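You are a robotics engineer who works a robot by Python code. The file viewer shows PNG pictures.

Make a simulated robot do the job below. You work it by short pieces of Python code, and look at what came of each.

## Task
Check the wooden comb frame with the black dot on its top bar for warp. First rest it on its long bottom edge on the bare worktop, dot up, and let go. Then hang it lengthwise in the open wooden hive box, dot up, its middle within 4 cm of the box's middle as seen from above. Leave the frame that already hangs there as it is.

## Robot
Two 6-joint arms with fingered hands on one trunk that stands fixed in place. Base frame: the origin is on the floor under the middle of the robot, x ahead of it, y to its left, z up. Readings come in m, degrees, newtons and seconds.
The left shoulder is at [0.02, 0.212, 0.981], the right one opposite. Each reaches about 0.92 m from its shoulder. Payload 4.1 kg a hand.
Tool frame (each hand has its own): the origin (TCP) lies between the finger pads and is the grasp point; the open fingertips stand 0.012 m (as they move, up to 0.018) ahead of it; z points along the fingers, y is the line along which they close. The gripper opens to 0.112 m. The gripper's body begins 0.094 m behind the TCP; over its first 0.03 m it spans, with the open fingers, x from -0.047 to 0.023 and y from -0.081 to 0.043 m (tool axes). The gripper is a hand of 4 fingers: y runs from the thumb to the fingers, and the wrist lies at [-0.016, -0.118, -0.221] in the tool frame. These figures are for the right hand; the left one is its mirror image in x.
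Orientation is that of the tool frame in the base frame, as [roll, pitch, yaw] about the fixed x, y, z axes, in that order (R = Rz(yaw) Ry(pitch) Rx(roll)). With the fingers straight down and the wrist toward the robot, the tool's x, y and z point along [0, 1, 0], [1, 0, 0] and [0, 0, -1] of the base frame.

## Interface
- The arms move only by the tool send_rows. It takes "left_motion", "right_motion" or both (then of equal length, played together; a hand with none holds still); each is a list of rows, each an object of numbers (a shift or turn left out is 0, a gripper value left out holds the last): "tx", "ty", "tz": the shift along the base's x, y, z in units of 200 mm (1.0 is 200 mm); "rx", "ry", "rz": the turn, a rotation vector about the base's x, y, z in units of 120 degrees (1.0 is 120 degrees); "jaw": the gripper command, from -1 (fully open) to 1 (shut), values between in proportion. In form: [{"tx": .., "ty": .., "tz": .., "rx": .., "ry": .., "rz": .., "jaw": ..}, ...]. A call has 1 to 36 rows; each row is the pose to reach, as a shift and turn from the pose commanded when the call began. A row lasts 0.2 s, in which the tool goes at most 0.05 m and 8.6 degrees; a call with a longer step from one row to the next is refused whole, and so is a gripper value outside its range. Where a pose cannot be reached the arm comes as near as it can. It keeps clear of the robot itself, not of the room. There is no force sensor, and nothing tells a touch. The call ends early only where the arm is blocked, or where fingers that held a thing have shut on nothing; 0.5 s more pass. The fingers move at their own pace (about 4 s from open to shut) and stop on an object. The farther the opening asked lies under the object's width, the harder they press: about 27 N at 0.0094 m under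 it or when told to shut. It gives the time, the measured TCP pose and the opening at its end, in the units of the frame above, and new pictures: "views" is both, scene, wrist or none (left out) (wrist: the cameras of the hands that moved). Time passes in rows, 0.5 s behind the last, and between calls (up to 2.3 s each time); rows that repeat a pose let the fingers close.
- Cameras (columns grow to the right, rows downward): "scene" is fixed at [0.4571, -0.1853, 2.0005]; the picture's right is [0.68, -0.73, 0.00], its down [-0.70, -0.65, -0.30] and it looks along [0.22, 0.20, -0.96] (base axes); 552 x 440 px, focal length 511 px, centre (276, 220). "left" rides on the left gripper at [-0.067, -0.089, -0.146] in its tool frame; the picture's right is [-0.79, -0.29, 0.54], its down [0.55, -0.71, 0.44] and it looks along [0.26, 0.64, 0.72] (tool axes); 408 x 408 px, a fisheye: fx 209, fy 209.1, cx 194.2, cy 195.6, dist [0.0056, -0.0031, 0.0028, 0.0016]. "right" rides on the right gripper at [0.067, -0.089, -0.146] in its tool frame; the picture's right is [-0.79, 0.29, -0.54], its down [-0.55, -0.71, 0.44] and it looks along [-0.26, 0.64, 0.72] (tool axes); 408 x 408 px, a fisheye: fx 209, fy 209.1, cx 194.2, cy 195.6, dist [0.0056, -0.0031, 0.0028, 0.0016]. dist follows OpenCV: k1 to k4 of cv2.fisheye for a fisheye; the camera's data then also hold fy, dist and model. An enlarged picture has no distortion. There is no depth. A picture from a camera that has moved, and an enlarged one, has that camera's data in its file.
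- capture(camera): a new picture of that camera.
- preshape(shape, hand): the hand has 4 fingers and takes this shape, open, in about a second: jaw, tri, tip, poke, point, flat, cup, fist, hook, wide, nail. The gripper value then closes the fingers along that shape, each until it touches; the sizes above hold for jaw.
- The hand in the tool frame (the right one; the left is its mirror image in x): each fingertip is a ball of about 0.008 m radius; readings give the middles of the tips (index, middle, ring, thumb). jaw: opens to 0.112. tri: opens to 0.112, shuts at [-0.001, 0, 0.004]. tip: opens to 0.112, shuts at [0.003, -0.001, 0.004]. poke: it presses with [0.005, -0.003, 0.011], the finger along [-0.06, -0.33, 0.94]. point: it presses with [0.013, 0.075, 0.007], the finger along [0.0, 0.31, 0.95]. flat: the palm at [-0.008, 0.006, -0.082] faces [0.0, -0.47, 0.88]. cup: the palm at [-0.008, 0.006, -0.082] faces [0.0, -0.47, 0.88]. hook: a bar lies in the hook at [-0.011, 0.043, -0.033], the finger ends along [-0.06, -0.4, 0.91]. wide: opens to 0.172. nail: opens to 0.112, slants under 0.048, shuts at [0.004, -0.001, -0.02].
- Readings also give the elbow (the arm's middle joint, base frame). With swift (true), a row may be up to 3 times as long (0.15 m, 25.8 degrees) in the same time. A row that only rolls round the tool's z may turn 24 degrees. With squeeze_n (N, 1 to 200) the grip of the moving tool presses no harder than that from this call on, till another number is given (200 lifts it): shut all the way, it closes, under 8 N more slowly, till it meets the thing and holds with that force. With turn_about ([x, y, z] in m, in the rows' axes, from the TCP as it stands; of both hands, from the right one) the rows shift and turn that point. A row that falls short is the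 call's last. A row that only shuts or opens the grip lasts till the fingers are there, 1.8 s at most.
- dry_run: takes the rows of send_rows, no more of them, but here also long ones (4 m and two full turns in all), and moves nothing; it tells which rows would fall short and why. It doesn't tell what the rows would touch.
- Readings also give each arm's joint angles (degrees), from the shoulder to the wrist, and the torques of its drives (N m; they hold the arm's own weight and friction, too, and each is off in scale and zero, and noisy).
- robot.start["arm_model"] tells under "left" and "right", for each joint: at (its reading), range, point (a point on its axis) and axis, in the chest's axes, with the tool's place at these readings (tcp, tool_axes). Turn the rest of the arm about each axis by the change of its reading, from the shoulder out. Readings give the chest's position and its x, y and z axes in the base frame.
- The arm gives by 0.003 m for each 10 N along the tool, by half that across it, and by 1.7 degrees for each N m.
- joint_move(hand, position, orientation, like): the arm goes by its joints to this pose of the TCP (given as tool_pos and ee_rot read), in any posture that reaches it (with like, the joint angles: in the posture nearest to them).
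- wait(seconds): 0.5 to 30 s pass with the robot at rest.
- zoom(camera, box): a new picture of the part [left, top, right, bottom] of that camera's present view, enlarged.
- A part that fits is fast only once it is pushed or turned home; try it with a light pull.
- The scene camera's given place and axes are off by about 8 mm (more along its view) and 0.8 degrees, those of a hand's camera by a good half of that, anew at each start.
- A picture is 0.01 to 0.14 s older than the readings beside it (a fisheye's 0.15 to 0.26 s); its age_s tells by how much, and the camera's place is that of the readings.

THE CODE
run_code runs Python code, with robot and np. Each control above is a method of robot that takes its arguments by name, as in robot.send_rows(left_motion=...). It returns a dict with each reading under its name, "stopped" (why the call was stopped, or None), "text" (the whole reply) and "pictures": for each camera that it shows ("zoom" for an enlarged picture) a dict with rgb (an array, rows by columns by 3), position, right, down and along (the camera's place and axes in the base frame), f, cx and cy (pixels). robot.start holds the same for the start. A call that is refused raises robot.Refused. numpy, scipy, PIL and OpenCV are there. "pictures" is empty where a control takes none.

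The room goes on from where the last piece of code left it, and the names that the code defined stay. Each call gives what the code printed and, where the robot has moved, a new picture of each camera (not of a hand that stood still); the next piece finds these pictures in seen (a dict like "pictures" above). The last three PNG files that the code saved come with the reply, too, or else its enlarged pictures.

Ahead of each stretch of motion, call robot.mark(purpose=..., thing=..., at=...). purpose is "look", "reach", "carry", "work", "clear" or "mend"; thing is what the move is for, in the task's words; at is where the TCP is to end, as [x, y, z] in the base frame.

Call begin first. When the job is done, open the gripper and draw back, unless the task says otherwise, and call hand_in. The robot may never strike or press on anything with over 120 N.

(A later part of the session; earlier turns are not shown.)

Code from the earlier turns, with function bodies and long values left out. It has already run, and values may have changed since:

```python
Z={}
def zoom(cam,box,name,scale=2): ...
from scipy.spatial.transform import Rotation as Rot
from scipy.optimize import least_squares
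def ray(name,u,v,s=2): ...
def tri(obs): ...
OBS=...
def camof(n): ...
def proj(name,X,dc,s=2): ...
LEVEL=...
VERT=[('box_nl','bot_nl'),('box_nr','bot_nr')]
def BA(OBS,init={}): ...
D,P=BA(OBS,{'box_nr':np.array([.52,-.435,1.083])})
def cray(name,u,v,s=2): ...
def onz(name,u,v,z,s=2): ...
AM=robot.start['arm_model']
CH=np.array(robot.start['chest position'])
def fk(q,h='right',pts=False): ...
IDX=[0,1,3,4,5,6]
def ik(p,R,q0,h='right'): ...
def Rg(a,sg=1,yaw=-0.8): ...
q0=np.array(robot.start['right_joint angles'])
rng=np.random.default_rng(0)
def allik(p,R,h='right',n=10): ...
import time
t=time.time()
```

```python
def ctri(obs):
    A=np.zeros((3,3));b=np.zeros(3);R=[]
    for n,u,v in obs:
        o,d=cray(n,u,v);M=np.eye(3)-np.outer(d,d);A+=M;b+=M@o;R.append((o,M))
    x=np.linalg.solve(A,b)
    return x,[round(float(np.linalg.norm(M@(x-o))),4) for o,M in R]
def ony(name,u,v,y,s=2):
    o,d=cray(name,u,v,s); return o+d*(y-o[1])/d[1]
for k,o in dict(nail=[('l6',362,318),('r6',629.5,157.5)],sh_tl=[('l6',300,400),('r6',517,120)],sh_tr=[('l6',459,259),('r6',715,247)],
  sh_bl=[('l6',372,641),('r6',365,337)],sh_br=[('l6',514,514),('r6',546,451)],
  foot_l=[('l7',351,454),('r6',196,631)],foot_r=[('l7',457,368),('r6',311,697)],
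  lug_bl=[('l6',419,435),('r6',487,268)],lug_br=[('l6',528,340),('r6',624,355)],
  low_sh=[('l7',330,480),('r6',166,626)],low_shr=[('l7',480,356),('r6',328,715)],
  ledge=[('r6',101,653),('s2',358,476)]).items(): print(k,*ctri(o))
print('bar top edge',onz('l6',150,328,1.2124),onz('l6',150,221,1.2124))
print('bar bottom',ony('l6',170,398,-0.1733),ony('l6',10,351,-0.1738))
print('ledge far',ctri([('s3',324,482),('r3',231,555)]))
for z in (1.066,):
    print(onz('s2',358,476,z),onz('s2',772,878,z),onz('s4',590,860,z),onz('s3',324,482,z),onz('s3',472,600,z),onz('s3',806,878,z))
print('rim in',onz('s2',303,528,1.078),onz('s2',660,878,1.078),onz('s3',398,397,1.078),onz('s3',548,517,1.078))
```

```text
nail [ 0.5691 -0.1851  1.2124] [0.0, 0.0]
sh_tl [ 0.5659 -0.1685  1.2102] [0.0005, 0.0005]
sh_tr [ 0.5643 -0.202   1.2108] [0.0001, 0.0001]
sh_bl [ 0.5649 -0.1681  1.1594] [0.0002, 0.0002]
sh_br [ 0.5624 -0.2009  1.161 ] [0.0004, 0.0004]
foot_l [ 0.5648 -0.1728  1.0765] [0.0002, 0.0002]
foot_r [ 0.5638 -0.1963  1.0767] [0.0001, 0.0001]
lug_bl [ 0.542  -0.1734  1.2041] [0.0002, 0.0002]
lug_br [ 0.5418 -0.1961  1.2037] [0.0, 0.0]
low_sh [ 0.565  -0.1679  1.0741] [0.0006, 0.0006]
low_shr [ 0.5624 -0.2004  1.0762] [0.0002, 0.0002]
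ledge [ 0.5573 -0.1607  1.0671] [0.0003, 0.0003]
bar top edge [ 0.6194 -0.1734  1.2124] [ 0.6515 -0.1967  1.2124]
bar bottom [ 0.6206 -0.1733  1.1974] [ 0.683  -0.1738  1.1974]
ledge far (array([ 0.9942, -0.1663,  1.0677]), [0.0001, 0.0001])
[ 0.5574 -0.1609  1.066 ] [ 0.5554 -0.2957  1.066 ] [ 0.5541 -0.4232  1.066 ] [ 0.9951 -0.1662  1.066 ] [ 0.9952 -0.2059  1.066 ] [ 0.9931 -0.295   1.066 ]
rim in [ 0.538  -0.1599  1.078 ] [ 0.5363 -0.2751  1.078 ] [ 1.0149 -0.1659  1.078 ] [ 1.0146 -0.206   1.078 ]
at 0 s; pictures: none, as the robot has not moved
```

```python
qA=np.array([2,44,0,42,-140,-47,39.]); qB=np.array([-9,49,0,18,22,58,-117.])
def maxx(y,z,a,q,yaw=-0.8):
    x=0.66; last=None
    q,e=ik(np.array([x,y,z]),Rg(a,1,yaw),q)
    while e<0.3:
        last=(x,q); x+=0.003; q,e=ik(np.array([x,y,z]),Rg(a,1,yaw),q)
    return last
for a in(55,60,63,66,70):
    for (y,z) in[(-.188,1.2),(-.188,1.215),(-.24,1.205),(-.275,1.205),(-.294,1.205),(-.294,1.063)]:
        print(a,y,z,[(round(r[0],3),r[1].round(0).tolist()) for r in (maxx(y,z,a,qA),maxx(y,z,a,qB))])
for p in([.776,-.188,1.2],[.74,-.03,1.053],[.775,-.28,1.063]):
    for q in(qA,qB):
        qq,e=ik(np.array(p),Rg(65),q); J=fk(qq,pts=True)[2]; print(p,qq.round(0),round(e,2)); print(J[3:])
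zoom('left',[290,0,370,70],'l8')
zoom('right',[150,110,400,330],'r7')
zoom('scene',[0,240,120,370],'s6')
```

```text
55 -0.188 1.2 [(0.744, [2.0, 49.0, 0.0, 22.0, -153.0, -66.0, 59.0]), (0.735, [-10.0, 47.0, 0.0, 16.0, 17.0, 69.0, -106.0])]
55 -0.188 1.215 [(0.732, [1.0, 45.0, 0.0, 27.0, -153.0, -65.0, 59.0]), (0.726, [-11.0, 47.0, 0.0, 13.0, 16.0, 72.0, -105.0])]
55 -0.24 1.205 [(0.729, [7.0, 45.0, 0.0, 26.0, -149.0, -68.0, 55.0]), (0.72, [-5.0, 45.0, 0.0, 15.0, 20.0, 73.0, -109.0])]
55 -0.275 1.205 [(0.72, [10.0, 45.0, 0.0, 23.0, -148.0, -72.0, 53.0]), (0.711, [-2.0, 46.0, 0.0, 8.0, 23.0, 80.0, -110.0])]
55 -0.294 1.205 [(0.714, [12.0, 46.0, 0.0, 20.0, -147.0, -75.0, 53.0]), (0.702, [0.0, 43.0, 0.0, 14.0, 24.0, 78.0, -113.0])]
55 -0.294 1.063 [(0.789, [15.0, 57.0, 0.0, 26.0, -141.0, -63.0, 40.0]), (0.777, [5.0, 55.0, 0.0, 16.0, 30.0, 67.0, -124.0])]
60 -0.188 1.2 [(0.765, [2.0, 49.0, 0.0, 27.0, -149.0, -59.0, 52.0]), (0.756, [-10.0, 48.0, 0.0, 17.0, 19.0, 64.0, -111.0])]
60 -0.188 1.215 [(0.756, [2.0, 48.0, 0.0, 25.0, -150.0, -61.0, 54.0]), (0.747, [-10.0, 47.0, 0.0, 16.0, 18.0, 65.0, -110.0])]
60 -0.24 1.205 [(0.753, [7.0, 50.0, 0.0, 20.0, -147.0, -66.0, 51.0]), (0.741, [-5.0, 45.0, 0.0, 17.0, 23.0, 68.0, -114.0])]
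60 -0.275 1.205 [(0.741, [10.0, 45.0, 0.0, 29.0, -144.0, -65.0, 46.0]), (0.732, [-1.0, 46.0, 0.0, 11.0, 25.0, 73.0, -116.0])]
60 -0.294 1.205 [(0.735, [12.0, 44.0, 0.0, 28.0, -143.0, -67.0, 45.0]), (0.726, [1.0, 47.0, 0.0, 7.0, 26.0, 77.0, -116.0])]
60 -0.294 1.063 [(0.807, [15.0, 59.0, 0.0, 27.0, -137.0, -58.0, 33.0]), (0.795, [6.0, 58.0, 0.0, 13.0, 33.0, 65.0, -128.0])]
63 -0.188 1.2 [(0.777, [2.0, 49.0, 0.0, 29.0, -146.0, -55.0, 48.0]), (0.768, [-9.0, 49.0, 0.0, 17.0, 21.0, 61.0, -114.0])]
63 -0.188 1.215 [(0.768, [2.0, 48.0, 0.0, 28.0, -147.0, -57.0, 50.0]), (0.759, [-10.0, 48.0, 0.0, 17.0, 20.0, 62.0, -113.0])]
63 -0.24 1.205 [(0.765, [7.0, 48.0, 0.0, 26.0, -144.0, -61.0, 46.0]), (0.756, [-4.0, 50.0, 0.0, 8.0, 24.0, 70.0, -115.0])]
63 -0.275 1.205 [(0.756, [10.0, 49.0, 0.0, 22.0, -142.0, -66.0, 45.0]), (0.744, [-1.0, 46.0, 0.0, 13.0, 27.0, 70.0, -119.0])]
63 -0.294 1.205 [(0.75, [12.0, 49.0, 0.0, 21.0, -141.0, -67.0, 44.0]), (0.738, [1.0, 47.0, 0.0, 9.0, 28.0, 73.0, -119.0])]
63 -0.294 1.063 [(0.816, [15.0, 58.0, 0.0, 31.0, -133.0, -55.0, 27.0]), (0.804, [6.0, 58.0, 0.0, 14.0, 35.0, 62.0, -132.0])]
66 -0.188 1.2 [(0.789, [2.0, 50.0, 0.0, 30.0, -143.0, -52.0, 44.0]), (0.78, [-9.0, 50.0, 0.0, 16.0, 23.0, 59.0, -117.0])]
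66 -0.188 1.215 [(0.78, [2.0, 48.0, 0.0, 30.0, -144.0, -53.0, 45.0]), (0.771, [-9.0, 49.0, 0.0, 16.0, 22.0, 60.0, -116.0])]
66 -0.24 1.205 [(0.777, [7.0, 49.0, 0.0, 28.0, -141.0, -58.0, 42.0]), (0.768, [-4.0, 51.0, 0.0, 7.0, 25.0, 67.0, -118.0])]
66 -0.275 1.205 [(0.768, [10.0, 48.0, 0.0, 26.0, -139.0, -61.0, 40.0]), (0.756, [-0.0, 47.0, 0.0, 12.0, 29.0, 67.0, -122.0])]
66 -0.294 1.205 [(0.762, [12.0, 48.0, 0.0, 24.0, -139.0, -64.0, 40.0]), (0.75, [2.0, 48.0, 0.0, 9.0, 30.0, 70.0, -122.0])]
66 -0.294 1.063 [(0.825, [15.0, 58.0, 0.0, 33.0, -129.0, -53.0, 22.0]), (0.813, [7.0, 59.0, 0.0, 14.0, 37.0, 60.0, -135.0])]
70 -0.188 1.2 [(0.807, [3.0, 55.0, 0.0, 22.0, -141.0, -52.0, 41.0]), (0.795, [-8.0, 52.0, 0.0, 14.0, 25.0, 56.0, -121.0])]
70 -0.188 1.215 [(0.798, [2.0, 53.0, 0.0, 21.0, -142.0, -54.0, 43.0]), (0.786, [-9.0, 50.0, 0.0, 15.0, 24.0, 56.0, -120.0])]
70 -0.24 1.205 [(0.792, [7.0, 49.0, 0.0, 30.0, -136.0, -53.0, 35.0]), (0.78, [-3.0, 49.0, 0.0, 15.0, 29.0, 60.0, -125.0])]
70 -0.275 1.205 [(0.783, [10.0, 49.0, 0.0, 29.0, -135.0, -57.0, 34.0]), (0.771, [1.0, 49.0, 0.0, 12.0, 31.0, 64.0, -126.0])]
70 -0.294 1.205 [(0.777, [12.0, 48.0, 0.0, 28.0, -134.0, -59.0, 33.0]), (0.765, [2.0, 49.0, 0.0, 9.0, 32.0, 67.0, -126.0])]
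Traceback (most recent call last):
  File "code9", line 10, in <module>
    print(a,y,z,[(round(r[0],3),r[1].round(0).tolist()) for r in (maxx(y,z,a,qA),maxx(y,z,a,qB))])
                        ~^^^
TypeError: 'NoneType' object is not subscriptable
at 0 s; pictures: none, as the robot has not moved
```

```python
for p in([.756,-.188,1.2],[.72,-.03,1.053],[.755,-.28,1.063]):
    for q in(qA,qB):
        qq,e=ik(np.array(p),Rg(65),q); J=fk(qq,pts=True)[2]; print(p,qq.round(0),round(e,2)); print(J[3:])
zoom('left',[300,5,360,55],'l8')
zoom('right',[150,110,350,330],'r7')
zoom('scene',[0,240,120,370],'s6')
```

```text
[0.756, -0.188, 1.2] [   2.   37.    0.   55. -136.  -42.   34.] 0.0
[[ 0.2752 -0.3142  1.2337]
 [ 0.3667 -0.3282  1.2629]
 [ 0.5608 -0.3035  1.3085]
 [ 0.612  -0.262   1.2849]]
[0.756, -0.188, 1.2] [  -9.   40.    0.   35.   25.   50. -121.] 0.0
[[ 0.2857 -0.2625  1.2383]
 [ 0.3628 -0.2709  1.2966]
 [ 0.5607 -0.3034  1.3085]
 [ 0.612  -0.262   1.2849]]
[0.72, -0.03, 1.053] [-19.  37.   0.  95. -47. -14. -53.] 0.0
[[ 0.2611 -0.2301  1.2653]
 [ 0.3476 -0.1914  1.2443]
 [ 0.5247 -0.1455  1.1615]
 [ 0.576  -0.104   1.1379]]
[0.72, -0.03, 1.053] [ -18.   39.    0.   73.   49.   14. -147.] 0.0
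[[ 0.2698 -0.2254  1.258 ]
 [ 0.3619 -0.1962  1.2676]
 [ 0.5247 -0.1454  1.1615]
 [ 0.576  -0.104   1.1379]]
[0.755, -0.28, 1.063] [  13.   37.    0.   77. -110.  -39.   -4.] 0.0
[[ 0.2679 -0.3617  1.217 ]
 [ 0.3622 -0.3811  1.205 ]
 [ 0.5598 -0.3955  1.1715]
 [ 0.611  -0.354   1.1479]]
[0.755, -0.28, 1.063] [   7.   40.    0.   52.   46.   46. -150.] 0.0
[[ 0.2862 -0.331   1.2145]
 [ 0.3767 -0.3524  1.2422]
 [ 0.5597 -0.3954  1.1715]
 [ 0.611  -0.354   1.1479]]
l8 {'f': 276.6, 'cx': -185.3, 'cy': 592.9}
r7 {'f': 269.4, 'cx': 86.0, 'cy': 146.5}
s6 {'f': 1730.5, 'cx': 934.2, 'cy': -67.7}
at 0 s; pictures: l8.png, r7.png, s6.png
```

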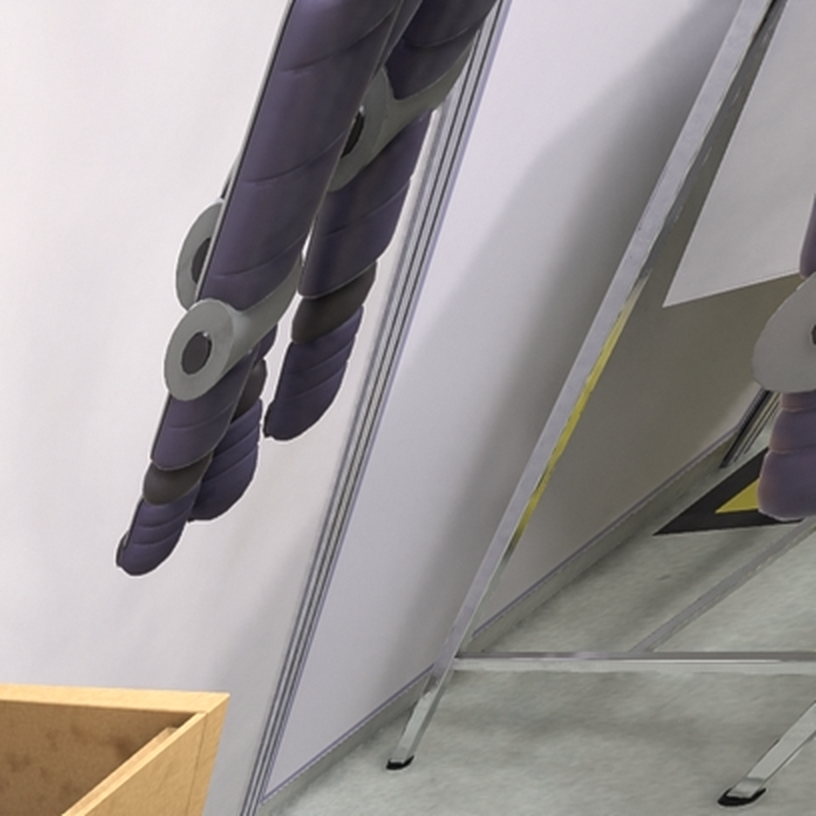

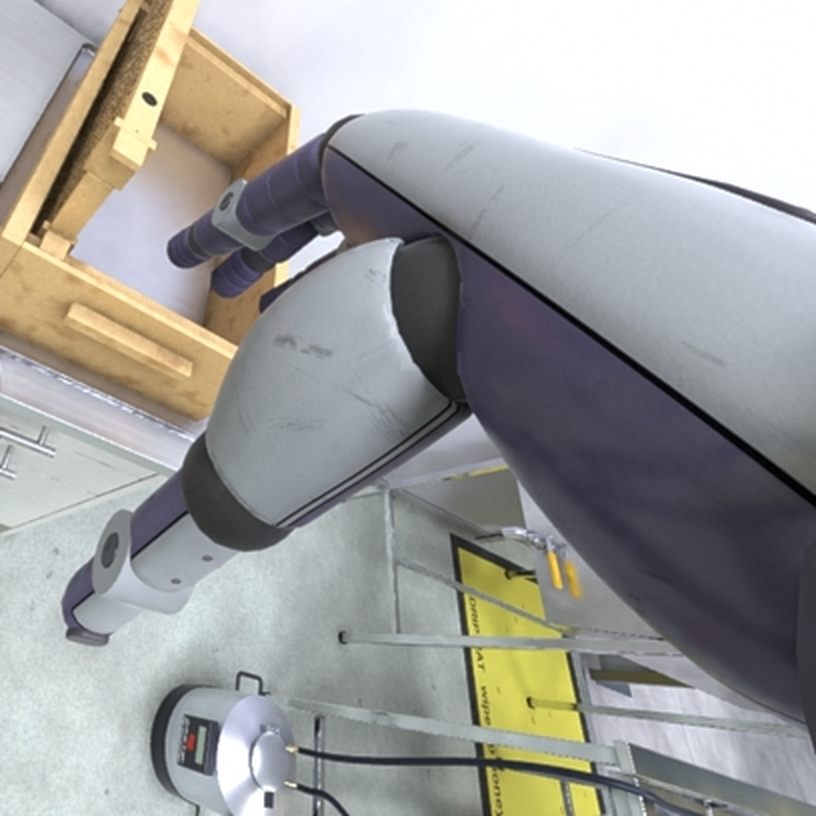

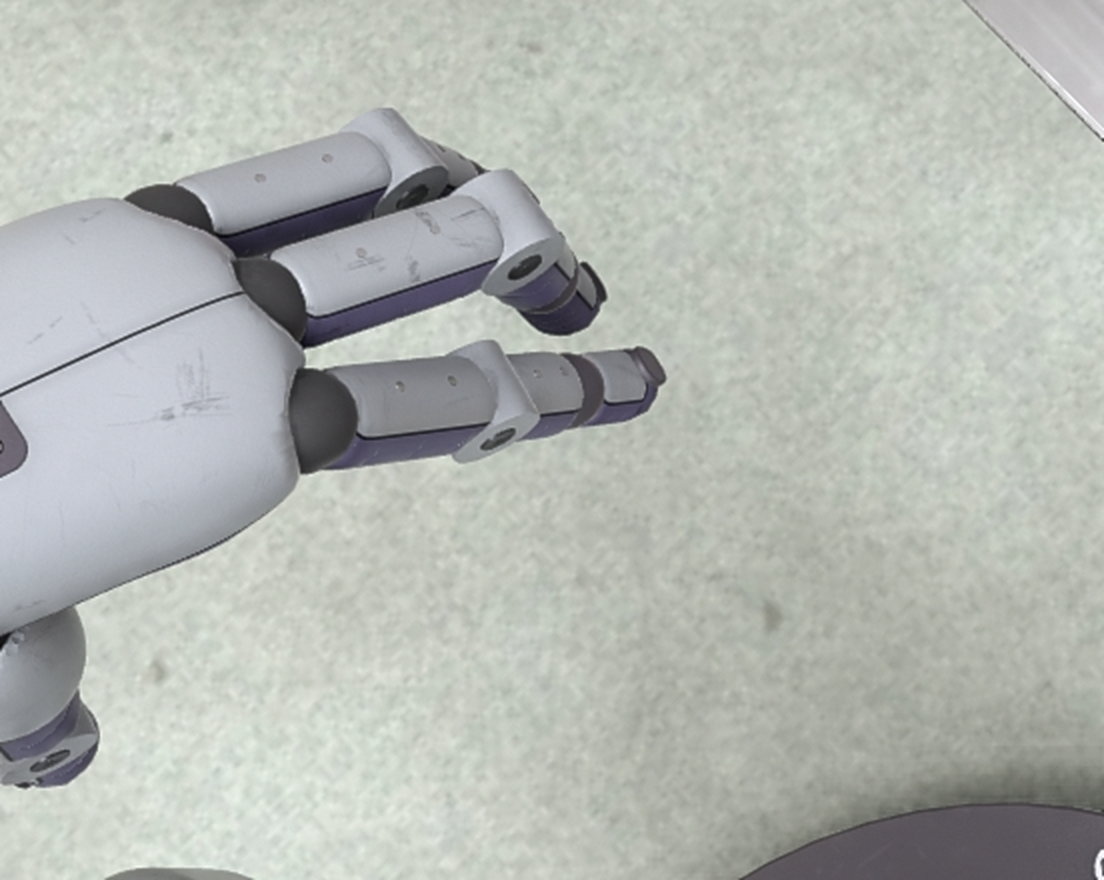

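```python
def Rof(r,h='right'): return Rot.from_euler('xyz',r[h+'_ee_rot'],degrees=True).as_matrix()
cmd={'p':np.array(robot.start['right_tool_pos']),'R':Rof(robot.start)}
def mkrows(poses):
    rows=[]
    for ps in poses:
        p,R=ps[0],ps[1]; t=(np.array(p)-cmd['p'])/0.2; r=np.degrees(Rot.from_matrix(R@cmd['R'].T).as_rotvec())/120
        row=dict(tx=float(t[0]),ty=float(t[1]),tz=float(t[2]),rx=float(r[0]),ry=float(r[1]),rz=float(r[2]))
        if len(ps)>2 and ps[2] is not None: row['jaw']=float(ps[2])
        rows.append(row)
    return rows
LOG=[]
def go(poses,**kw):
    r=robot.send_rows(right_motion=mkrows(poses),**kw); LOG.append(r)
    cmd['p']=np.array(poses[-1][0],float); cmd['R']=poses[-1][1]
    print('stopped',r['stopped'],'clock',r['clock'])
    print('pos',r['right_tool_pos'],'err',np.array(r['right_tool_pos'])-cmd['p'],'roterr',np.degrees(Rot.from_matrix(Rof(r)@cmd['R'].T).as_rotvec()).round(2))
    for k in('grip_width','fingertips','joint angles','joint torques'): print(k,r['right_'+k])
    return r
def slerp(R0,R1,s): return Rot.from_rotvec(Rot.from_matrix(R1@R0.T).as_rotvec()*s).as_matrix()@R0
def ease(s): return s*s*(3-2*s)
def bez(Pts,s):
    Pts=[np.array(p,float) for p in Pts]
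    while len(Pts)>1: Pts=[a*(1-s)+b*s for a,b in zip(Pts,Pts[1:])]
    return Pts[0]
def jawof(w): return 1-2*w/0.112
A0=63; RG=Rg(A0)
hov=np.array([.715,-.187,1.245]); N=22
path=[]
for i in range(1,N+1):
    s=ease(i/N); path.append((bez([cmd['p'],[.45,-.2,1.305],[.65,-.187,1.29],hov],s),slerp(cmd['R'],RG,s),-1+(jawof(.07)+1)*s))
q=q0.copy()
for p,R,j in path:
    q,e=ik(p,R,q); cam=p+R@np.array([.067,-.089,-.146]); print(p.round(3),q.round(0),round(e,1),cam.round(3))
ext=[(np.array(p),RG) for p in([.746,-.188,1.196],[.74,-.188,1.218],[.74,-.05,1.218],[.74,.01,1.18],[.75,.01,1.05],[.74,.01,1.18],[.735,-.05,1.22],[.735,-.25,1.22],[.745,-.25,1.205],[.745,-.294,1.15],[.745,-.294,1.06])]
for p,R in ext:
    q,e=ik(p,R,q); print(p,q.round(0),round(e,1))
print(robot.dry_run(right_motion=mkrows(path+ext))['text'])
```

```text
[ 0.336 -0.206  1.302] [-54.  -4.   0.  82. -44.  94.  48.] 0.0 [ 0.255 -0.128  1.447]
[ 0.342 -0.206  1.302] [-53.  -4.   0.  83. -44.  93.  46.] 0.0 [ 0.257 -0.127  1.445]
[ 0.352 -0.205  1.302] [-52.  -3.   0.  83. -45.  90.  43.] 0.0 [ 0.261 -0.127  1.441]
[ 0.366 -0.204  1.302] [-51.  -3.   0.  83. -45.  87.  39.] 0.0 [ 0.266 -0.126  1.436]
[ 0.383 -0.203  1.302] [-49.  -2.   0.  84. -46.  82.  35.] 0.0 [ 0.274 -0.127  1.429]
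[ 0.404 -0.202  1.302] [-47.  -1.   0.  84. -46.  77.  29.] 0.0 [ 0.285 -0.129  1.42 ]
[ 0.429 -0.201  1.301] [-44.  -0.   0.  84. -46.  72.  23.] 0.0 [ 0.297 -0.132  1.41 ]
[ 0.455 -0.199  1.299] [-41.   1.   0.  84. -46.  65.  16.] 0.0 [ 0.313 -0.137  1.398]
[ 0.484 -0.198  1.297] [-38.   3.   0.  84. -45.  59.   8.] 0.0 [ 0.331 -0.144  1.385]
[ 0.514 -0.196  1.295] [-35.   5.   0.  83. -43.  52.  -1.] 0.0 [ 0.352 -0.153  1.371]
[ 0.544 -0.194  1.291] [-32.   7.   0.  81. -39.  46. -11.] 0.0 [ 0.374 -0.164  1.356]
[ 0.573 -0.193  1.287] [-29.  10.   0.  78. -34.  41. -23.] 0.0 [ 0.398 -0.176  1.341]
[ 0.6   -0.191  1.283] [-26.  13.   0.  74. -26.  38. -37.] 0.0 [ 0.422 -0.19   1.326]
[ 0.626 -0.19   1.278] [-24.  16.   0.  69. -17.  37. -52.] 0.0 [ 0.446 -0.203  1.312]
[ 0.648 -0.189  1.272] [-21.  20.   0.  63.  -8.  38. -67.] 0.0 [ 0.469 -0.217  1.299]
[ 0.667 -0.188  1.267] [-19.  23.   0.  58.   1.  40. -80.] 0.0 [ 0.49  -0.23   1.287]
[ 0.683 -0.188  1.261] [-17.  26.   0.  52.   7.  43. -91.] 0.0 [ 0.508 -0.242  1.277]
[ 0.695 -0.187  1.256] [ -15.   29.    0.   48.   12.   47. -100.] 0.0 [ 0.524 -0.253  1.268]
[ 0.704 -0.187  1.252] [ -14.   31.    0.   44.   16.   49. -106.] 0.0 [ 0.537 -0.262  1.261]
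[ 0.71  -0.187  1.248] [ -13.   33.    0.   40.   18.   52. -110.] 0.0 [ 0.546 -0.268  1.256]
[ 0.714 -0.187  1.246] [ -12.   34.    0.   38.   19.   53. -113.] 0.0 [ 0.551 -0.272  1.253]
[ 0.715 -0.187  1.245] [ -12.   34.    0.   38.   20.   54. -114.] 0.0 [ 0.553 -0.274  1.252]
[ 0.746 -0.188  1.196] [  -9.   39.    0.   38.   24.   51. -119.] 0.0
[ 0.74  -0.188  1.218] [ -10.   39.    0.   34.   22.   54. -116.] 0.0
[ 0.74  -0.05   1.218] [ -24.   42.    0.   41.    9.   41. -102.] 0.0
[0.74 0.01 1.18] [-28.  44.   0.  50.   5.  30. -98.] 0.0
[0.75 0.01 1.05] [ -23.   47.    0.   64.   29.   15. -124.] 0.0
[0.74 0.01 1.18] [-28.  44.   0.  50.   5.  30. -98.] 0.0
[ 0.735 -0.05   1.22 ] [ -24.   41.    0.   43.    9.   40. -102.] 0.0
[ 0.735 -0.25   1.22 ] [  -4.   41.    0.   24.   25.   64. -119.] 0.0
[ 0.745 -0.25   1.205] [  -3.   42.    0.   24.   26.   63. -120.] 0.0
[ 0.745 -0.294  1.15 ] [   4.   40.    0.   35.   34.   58. -132.] 0.0
[ 0.745 -0.294  1.06 ] [   8.   39.    0.   52.   45.   48. -148.] 0.0
every row is in reach
right fingertips at the last pose, as now bent (base frame): [[0.745, -0.231, 1.048], [0.755, -0.23, 1.068], [0.762, -0.23, 1.09], [0.747, -0.358, 1.059]]
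at 0 s; pictures: scene
```

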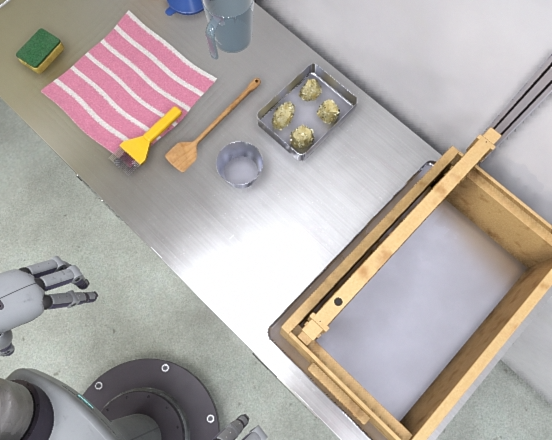

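```python
robot.mark(purpose='reach',thing='comb frame with the black dot',at=[.746,-.188,1.196])
r=robot.preshape(shape='tri',hand='right'); print(r['right_fingertips'],r['right_tool_pos'],r['right_ee_rot'])
r=go(path)
zoom('right',[60,100,260,300],'r10')
zoom('left',[180,15,290,115],'l10')
zoom('scene',[290,170,450,330],'s10')
```

```text
[[0.0123, 0.063, 0.0034], [-0.0108, 0.0639, 0.0038], [-0.0273, -0.0183, -0.0385], [-0.0004, -0.0636, 0.0018]] [0.3336, -0.206, 1.3018] [180.0, 0.0, 82.4]
stopped None clock 5.8
pos [0.7158, -0.1861, 1.2459] err [0.0008 0.0009 0.0009] roterr [-0.05 -0.2   0.11]
grip_width 0.0718
fingertips [[0.0109, 0.0419, 0.005], [-0.0103, 0.044, 0.0039], [-0.0271, -0.0207, -0.0457], [0.0004, -0.0435, 0.0034]]
joint angles [-11.8, 34.4, 0.0, 37.5, 20.0, 54.2, -114.1]
joint torques [-6.7, -16.43, -0.14, -6.77, -0.02, -0.95, 0.13]
r10 {'f': 332.7, 'cx': 282.5, 'cy': 192.9}
l10 {'f': 459.5, 'cx': 67.0, 'cy': 594.4}
s10 {'f': 1406.1, 'cx': 17.5, 'cy': 137.5}
at 6 s; pictures: scene, right, r10.png, l10.png, s10.png
```

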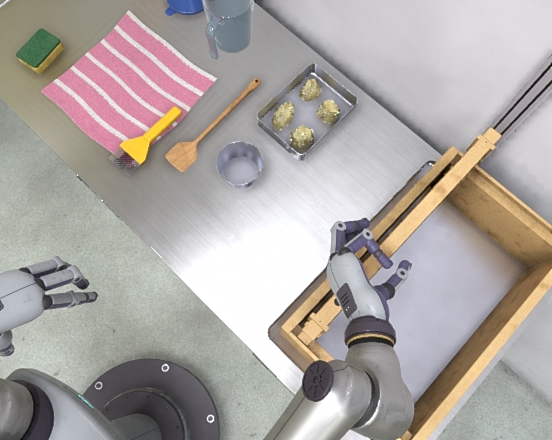

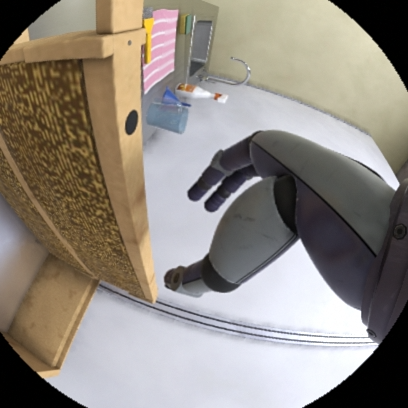

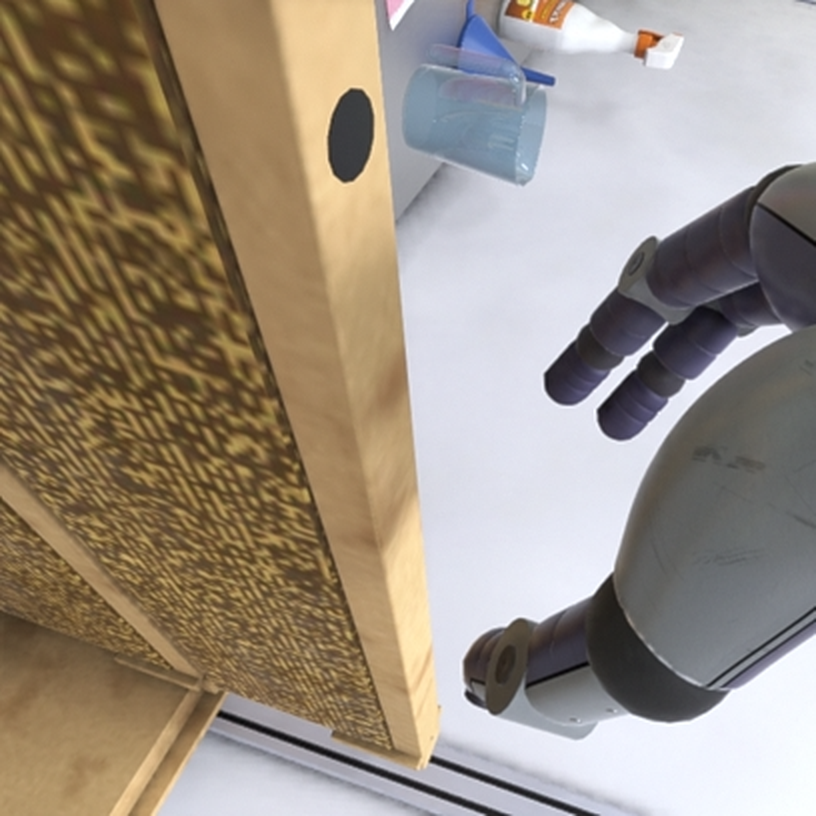

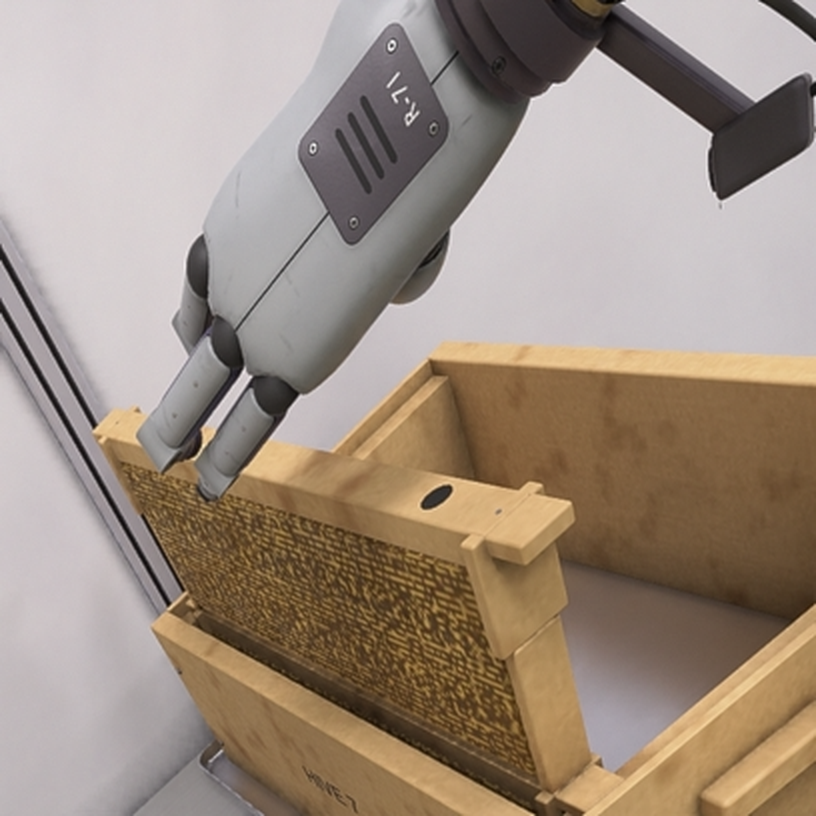

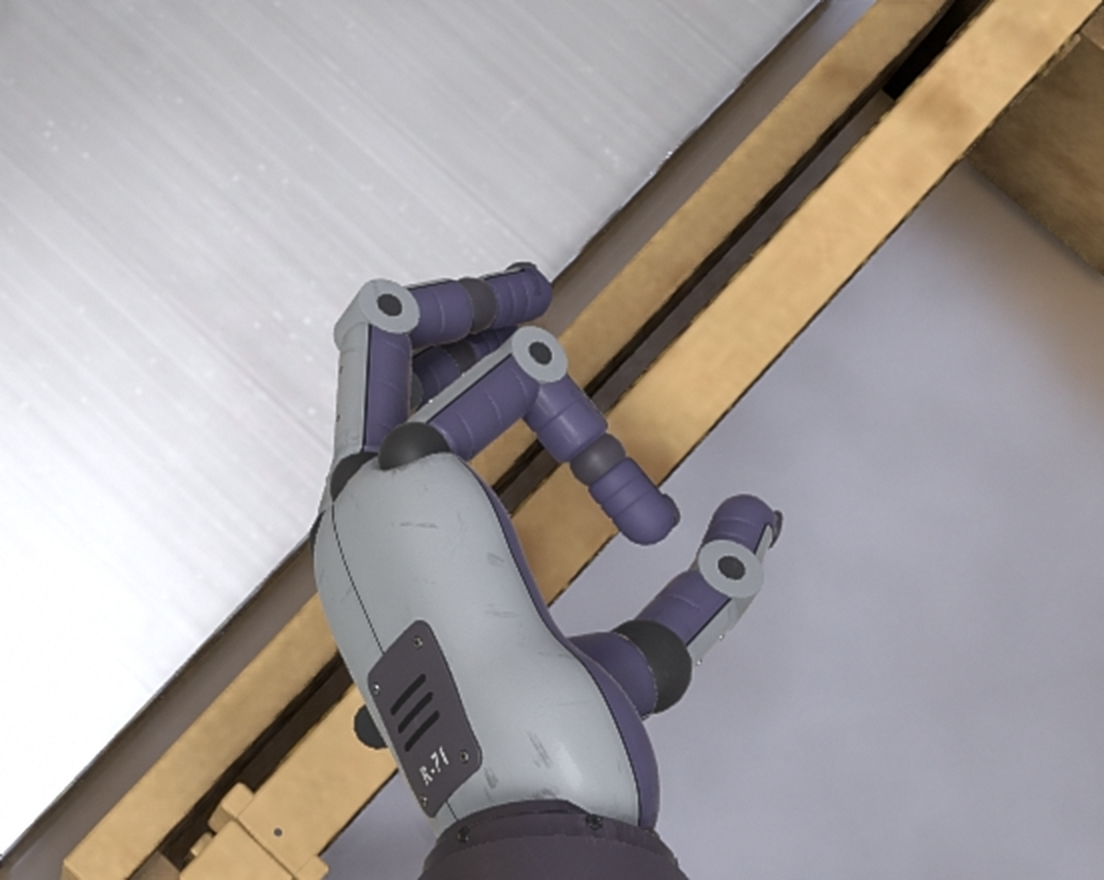

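```python
zoom('right',[95,15,165,85],'r11')
zoom('right',[120,255,200,325],'r12')
zoom('right',[30,320,90,385],'r13')
RH=LOG[-1]
```

```text
r11 {'f': 568.8, 'cx': 451.9, 'cy': 742.2}
r12 {'f': 883.9, 'cx': 379.5, 'cy': -256.0}
r13 {'f': 269.0, 'cx': 576.7, 'cy': -169.2}
at 6 s; pictures: r11.png, r12.png, r13.png
```

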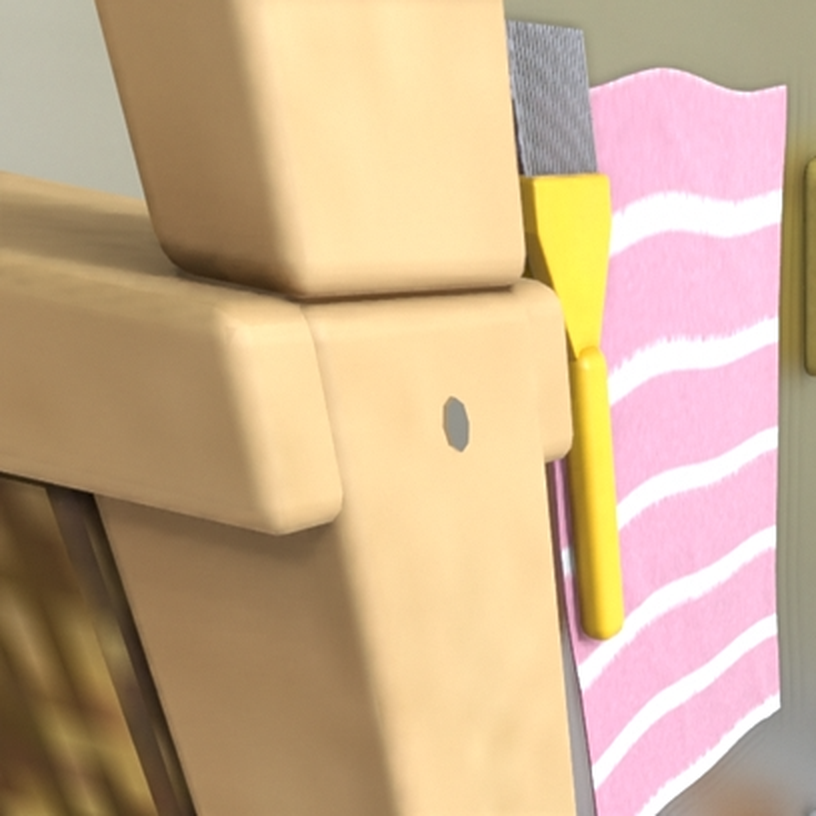

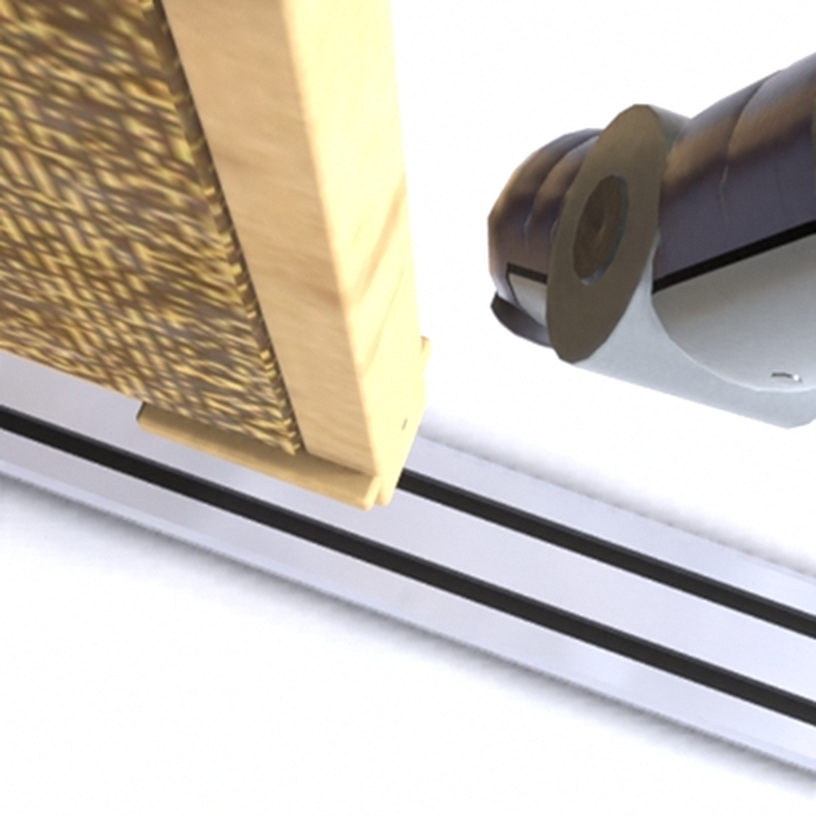

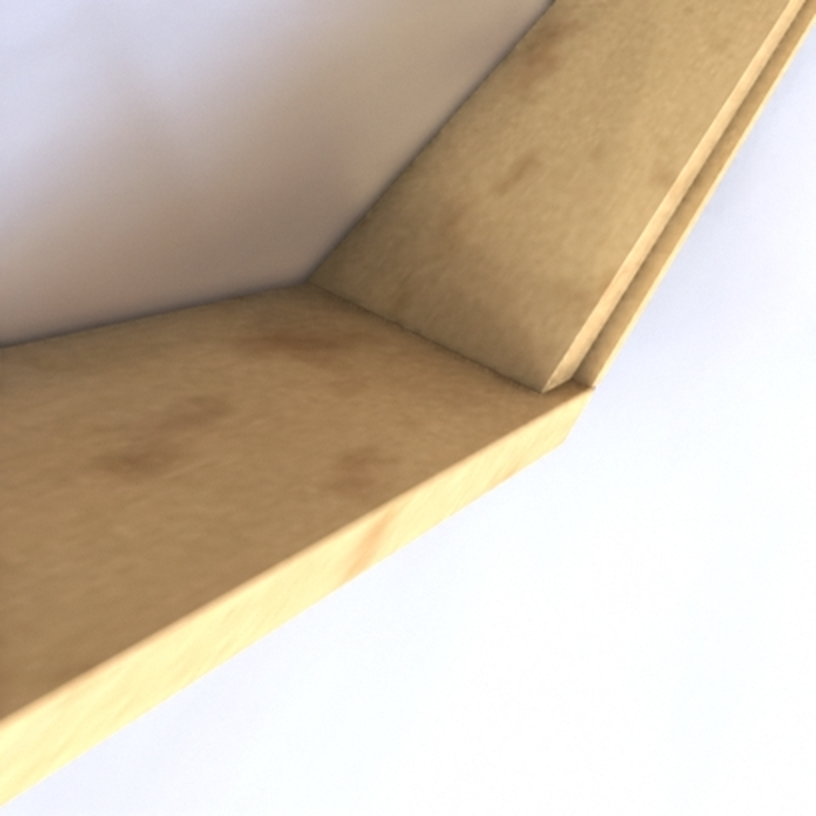

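```python
OBS['dot']+=[('r10',351,135.5)]; OBS['nail_n']+=[('r11',456,424),('l6',362,318),('r6',629.5,157.5)]; OBS['nail_f']+=[('r12',404.5,425)]
OBS['box_fr']+=[('r13',563,444)]; OBS['lug_fr']+=[('r12',387,504)]
OBS['ledge_fr']=[('r13',543,392),('l6',252,26)]
OBS['ledge_fl']=[('s3',324,482),('r3',231,555)]
OBS['ledge_nl']=[('r6',101,653),('s2',358,476)]
OBS['floor_fr']=[('r13',308,281),('s4',1011,250),('r2',607,567)]
OBS['sc1']=[('l10',312.5,148.5),('s10',417.5,641)];OBS['sc2']=[('l10',353,222.5),('s10',376,687)];OBS['sc3']=[('l10',391.5,45.5),('s10',465,756)]
OBS['cloth2']=[('r11',788,86),('s5',42,115)]
LEVEL=[['dot','nail_n','nail_f','lug_nl','lug_nr','lug_fl','lug_fr'],['box_nl','box_fl','box_fr','box_nr'],['bot_nl','bot_nr','floor_fr'],['ledge_fr','ledge_fl','ledge_nl']]
def tipw(r,i): return np.array(r['right_tool_pos'])+Rof(r)@np.array(r['right_fingertips'][i])
KN=[(tipw(RH,0),'r10',567,383),(tipw(RH,1),'r10',620,417),(tipw(RH,1),'s10',527,290),(tipw(RH,2),'s10',650,516),(tipw(RH,3),'s10',746,522),
    (tipw(robot.start,0),'r2',517,715),(tipw(robot.start,1),'r2',598,770),(tipw(robot.start,3),'r7',89,612)]
def BA2(OBS,P0):
    keys=list(OBS); X0=[P0[k] if k in P0 else tri(OBS[k])[0] for k in keys]
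    def dc(D,n): return D['r']+D['r0'] if n[0]=='r' and int(n[1:])<10 else D[n[0]]
    def unpack(x): return {'s':x[:6],'l':x[6:12],'r':x[12:18],'r0':x[18:24]},dict(zip(keys,x[24:].reshape(-1,3)))
    def res(x):
        D,P=unpack(x); r=[]
        for k in keys:
            w=1 if k in('dot','nail_n','nail_f','sc1','sc2','sc3') else 0.4
            for n,u,v in OBS[k]: r+=list(w*(proj(n,P[k],dc(D,n))[0]-[u,v]))
        for X,n,u,v in KN: r+=list(0.25*(proj(n,X,D[n[0]])[0]-[u,v]))
        r+=list(D['s']/np.array([.005,.005,.009]+[np.radians(.5)]*3))
        for c in 'lr': r+=list(D[c]/np.array([.003,.003,.005]+[np.radians(.3)]*3))
        r+=list(D['r0']/np.array([.0006]*3+[np.radians(.12)]*3))
        for L in LEVEL:
            for k in L[1:]: r.append((P[k][2]-P[L[0]][2])/.0004)
        for a,b in VERT: r+=list((P[a]-P[b])[:2]/.0007)
        return np.array(r)
    s=least_squares(res,np.r_[np.zeros(24),np.ravel(X0)],x_scale=0.001)
    D,P=unpack(s.x); sd=np.sqrt(np.diag(np.linalg.inv(s.jac.T@s.jac)))[24:].reshape(-1,3)
    print('cost',s.cost)
    for c in D: print(c,D[c][:3],np.degrees(D[c][3:]))
    for k,e in zip(keys,sd): print(k,P[k],e,[np.round(proj(n,P[k],dc(D,n))[0]-[u,v],1).tolist() for n,u,v in OBS[k]])
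    for X,n,u,v in KN: print(n,(proj(n,X,D[n[0]])[0]-[u,v]).round(1))
    return D,P
D,P=BA2(OBS,P)
```

```text
cost 34.668272440938935
s [ 0.0074 -0.0025  0.0028] [-0.4434  0.6496 -0.1746]
l [0.0058 0.0034 0.0029] [ 0.1597  0.0046 -0.0619]
r [0.0003 0.004  0.0048] [-0.0509  0.2264  0.4829]
r0 [-0.0005 -0.0001 -0.0001] [-0.0449 -0.029  -0.0667]
dot [ 0.616  -0.1927  1.2015] [0.0005 0.0004 0.0005] [[0.2, 0.3], [0.1, 0.8], [-0.3, 0.2], [0.1, 0.2]]
nail_n [ 0.5743 -0.192   1.2016] [0.0005 0.0004 0.0005] [[0.9, -0.3], [-0.0, -0.6], [0.1, -0.0], [0.1, -0.1], [0.1, 0.3], [-0.5, 0.1]]
nail_f [ 0.9961 -0.1992  1.2017] [0.0014 0.0007 0.0006] [[0.4, 0.4], [-0.1, 0.7], [0.2, -0.4], [-0.1, -0.2]]
box_nl [ 0.5386 -0.1478  1.0646] [0.0009 0.0008 0.0012] [[0.7, 1.2], [-0.1, -3.1], [-1.1, -0.6]]
box_fl [ 1.0337 -0.1563  1.0647] [0.002  0.0009 0.0011] [[0.2, -0.3], [-0.2, 0.5], [-0.1, 0.9]]
seam_nl [ 0.5382 -0.1656  1.0671] [0.0009 0.0008 0.0016] [[-0.7, 0.4], [0.8, 2.9], [2.7, -2.0]]
bot_nl [ 0.5387 -0.1483  0.9177] [0.0011 0.0009 0.002 ] [[-1.2, -2.3], [-0.0, 3.6], [-3.5, -1.2]]
box_fr [ 1.0308 -0.463   1.0646] [0.0039 0.0018 0.0012] [[1.6, -2.4], [1.7, 1.5], [0.2, -1.9]]
lug_nl [ 0.5461 -0.18    1.2012] [0.0007 0.0006 0.0006] [[-0.7, 2.3], [-3.2, -1.9], [0.4, -1.8]]
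lug_nr [ 0.5462 -0.2025  1.2013] [0.0007 0.0006 0.0006] [[-0.0, 3.3], [-2.7, 0.2], [0.4, -3.6]]
lug_fl [ 1.0239 -0.1882  1.2014] [0.0016 0.0008 0.0006] [[0.4, 1.7], [0.9, -1.1], [-2.6, 0.5]]
lug_fr [ 1.0239 -0.2108  1.2014] [0.0016 0.0008 0.0006] [[-1.6, -1.6], [-1.2, 1.3], [0.2, -2.2], [0.2, 1.4]]
cloth [0.8738 0.3714 0.9175] [0.0038 0.0045 0.0069] [[-0.1, -0.0], [0.2, 0.0]]
sp_hole [0.9346 0.297  0.9184] [0.0044 0.0042 0.0075] [[-1.2, -0.5], [2.1, 0.6]]
sp_c1 [0.649  0.3106 0.9259] [0.0024 0.0038 0.0063] [[-0.6, -0.1], [0.6, 0.1]]
sp_c2 [0.6508 0.2546 0.9183] [0.0025 0.0036 0.0068] [[0.6, 0.2], [-0.8, -0.2]]
box_nr [ 0.5331 -0.4525  1.0647] [0.0017 0.0019 0.0012] [[-0.2, 1.3], [-0.2, 0.5]]
bot_nr [ 0.5331 -0.4522  0.9176] [0.0016 0.0019 0.0021] [[0.1, -2.9], [-0.9, 0.8]]
ledge_fr [ 1.0037 -0.443   1.0536] [0.0034 0.0016 0.0013] [[0.1, -1.6], [1.0, -1.5]]
ledge_fl [ 1.008  -0.1748  1.0536] [0.002  0.0009 0.0013] [[0.1, -0.5], [-0.4, 1.1]]
ledge_nl [ 0.563  -0.1676  1.0536] [0.0009 0.0007 0.0013] [[1.1, 0.9], [-1.2, -1.6]]
floor_fr [ 1.0034 -0.4441  0.9177] [0.0028 0.0014 0.0021] [[-1.1, -0.4], [0.6, -0.7], [-1.1, -1.3]]
sc1 [ 0.614  -0.1858  1.3261] [0.0006 0.0005 0.0007] [[0.1, -0.0], [-0.0, -0.1]]
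sc2 [ 0.6031 -0.1856  1.3048] [0.0006 0.0005 0.0007] [[0.3, -0.1], [-0.1, -0.2]]
sc3 [ 0.5995 -0.2117  1.3332] [0.0006 0.0005 0.0007] [[0.7, -0.1], [-0.1, -0.6]]
cloth2 [0.5624 0.6507 0.9156] [0.0017 0.0046 0.0034] [[0.0, 0.5], [-0.7, 0.8]]
r10 [-0.6  0.1]
r10 [ 3.2 -3.8]
s10 [-6.  -2.5]
s10 [-6.2 -4.1]
s10 [-1.9  0.8]
r2 [-2.5  2.9]
r2 [-0.8  5.2]
r7 [2.2 3.9]
at 6 s; pictures: none, as the robot has not moved
```

```python
tp=np.array(RH['right_tool_pos'])
for nm,(u,v),ys in[('palm edge',(750,230),(0.02,0.012)),('palm edge2',(775,315),(0.012,0,-0.012)),('palm3',(795,332),(0,-0.012)),('bulge',(618,560),(-.05,-.045)),('bulge2',(680,420),(-.035,-.025)),('bulge3',(760,345),(-.03,-.02))]:
    for y in ys: print(nm,y,ony('r10',u,v,tp[1]+y)-tp)
print('bar bottom',ony('r10',250,270,-0.2058),ony('r12',250,290,-0.209), 'top edge',ony('r10',335,300,-0.2058),ony('r10',403,300,-0.1815))
print('foot',ctri([('l7',351,454),('r6',196,631)]),ctri([('l7',457,368),('r6',311,697)]))
print('lower frame top',ony('r10',0,458,-0.208))
```

```text
palm edge 0.02 [-0.0843  0.02    0.0198]
palm edge 0.012 [-0.0897  0.012   0.0189]
palm edge2 0.012 [-0.0731  0.012   0.0293]
palm edge2 0 [-0.0831  0.      0.0266]
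palm edge2 -0.012 [-0.0931 -0.012   0.024 ]
palm3 0 [-0.0808  0.      0.0309]
palm3 -0.012 [-0.0911 -0.012   0.0277]
bulge -0.05 [-0.0801 -0.05    0.0117]
bulge -0.045 [-0.0702 -0.045   0.0124]
bulge2 -0.035 [-0.0918 -0.035   0.0141]
bulge2 -0.025 [-0.0797 -0.025   0.0155]
bulge3 -0.03 [-0.1032 -0.03    0.02  ]
bulge3 -0.02 [-0.094  -0.02    0.0222]
bar bottom [ 0.6374 -0.2058  1.1871] [ 0.8769 -0.209   1.1835] top edge [ 0.6385 -0.2058  1.2022] [ 0.6602 -0.1815  1.2013]
foot (array([ 0.5726, -0.1809,  1.0612]), [0.0003, 0.0003]) (array([ 0.5713, -0.2048,  1.0615]), [0.0004, 0.0004])
lower frame top [ 0.7558 -0.208   1.069 ]
at 6 s; pictures: none, as the robot has not moved
```

```python
cmd['p']=np.array(RH['right_tool_pos']); cmd['R']=Rof(RH)
RG=Rg(63,1,-1.0); G=np.array([.755,-.1951,1.186]); p0=cmd['p'].copy(); R0=cmd['R'].copy(); N=8
path=[(bez([p0,[.745,-.195,1.225],G],ease(i/N)),slerp(R0,RG,ease(i/N)),jawof(.07-.02*i/N)) for i in range(1,N+1)]
robot.mark(purpose='reach',thing='comb frame with the black dot',at=G.tolist())
r=go(path)
zoom('right',[120,100,300,300],'r20')
zoom('left',[190,25,280,105],'l20')
zoom('scene',[320,180,440,300],'s20')
```

```text
stopped None clock 7.7
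pos [0.7556, -0.1959, 1.1852] err [ 0.0006 -0.0008 -0.0008] roterr [-0.05 -0.2   0.21]
grip_width 0.0503
fingertips [[0.0092, 0.033, 0.004], [-0.0111, 0.032, 0.0042], [-0.0271, -0.0207, -0.0457], [0.0003, -0.0345, 0.0023]]
joint angles [-7.7, 40.8, 0.0, 35.6, 25.1, 51.6, -120.7]
joint torques [-7.02, -18.77, -0.14, -6.65, 0.21, -0.96, 0.06]
r20 {'f': 356.1, 'cx': 167.3, 'cy': 193.1}
l20 {'f': 595.9, 'cx': 39.7, 'cy': 683.2}
s20 {'f': 1874.7, 'cx': -105.3, 'cy': 146.7}
at 8 s; pictures: scene, right, r20.png, l20.png, s20.png
```

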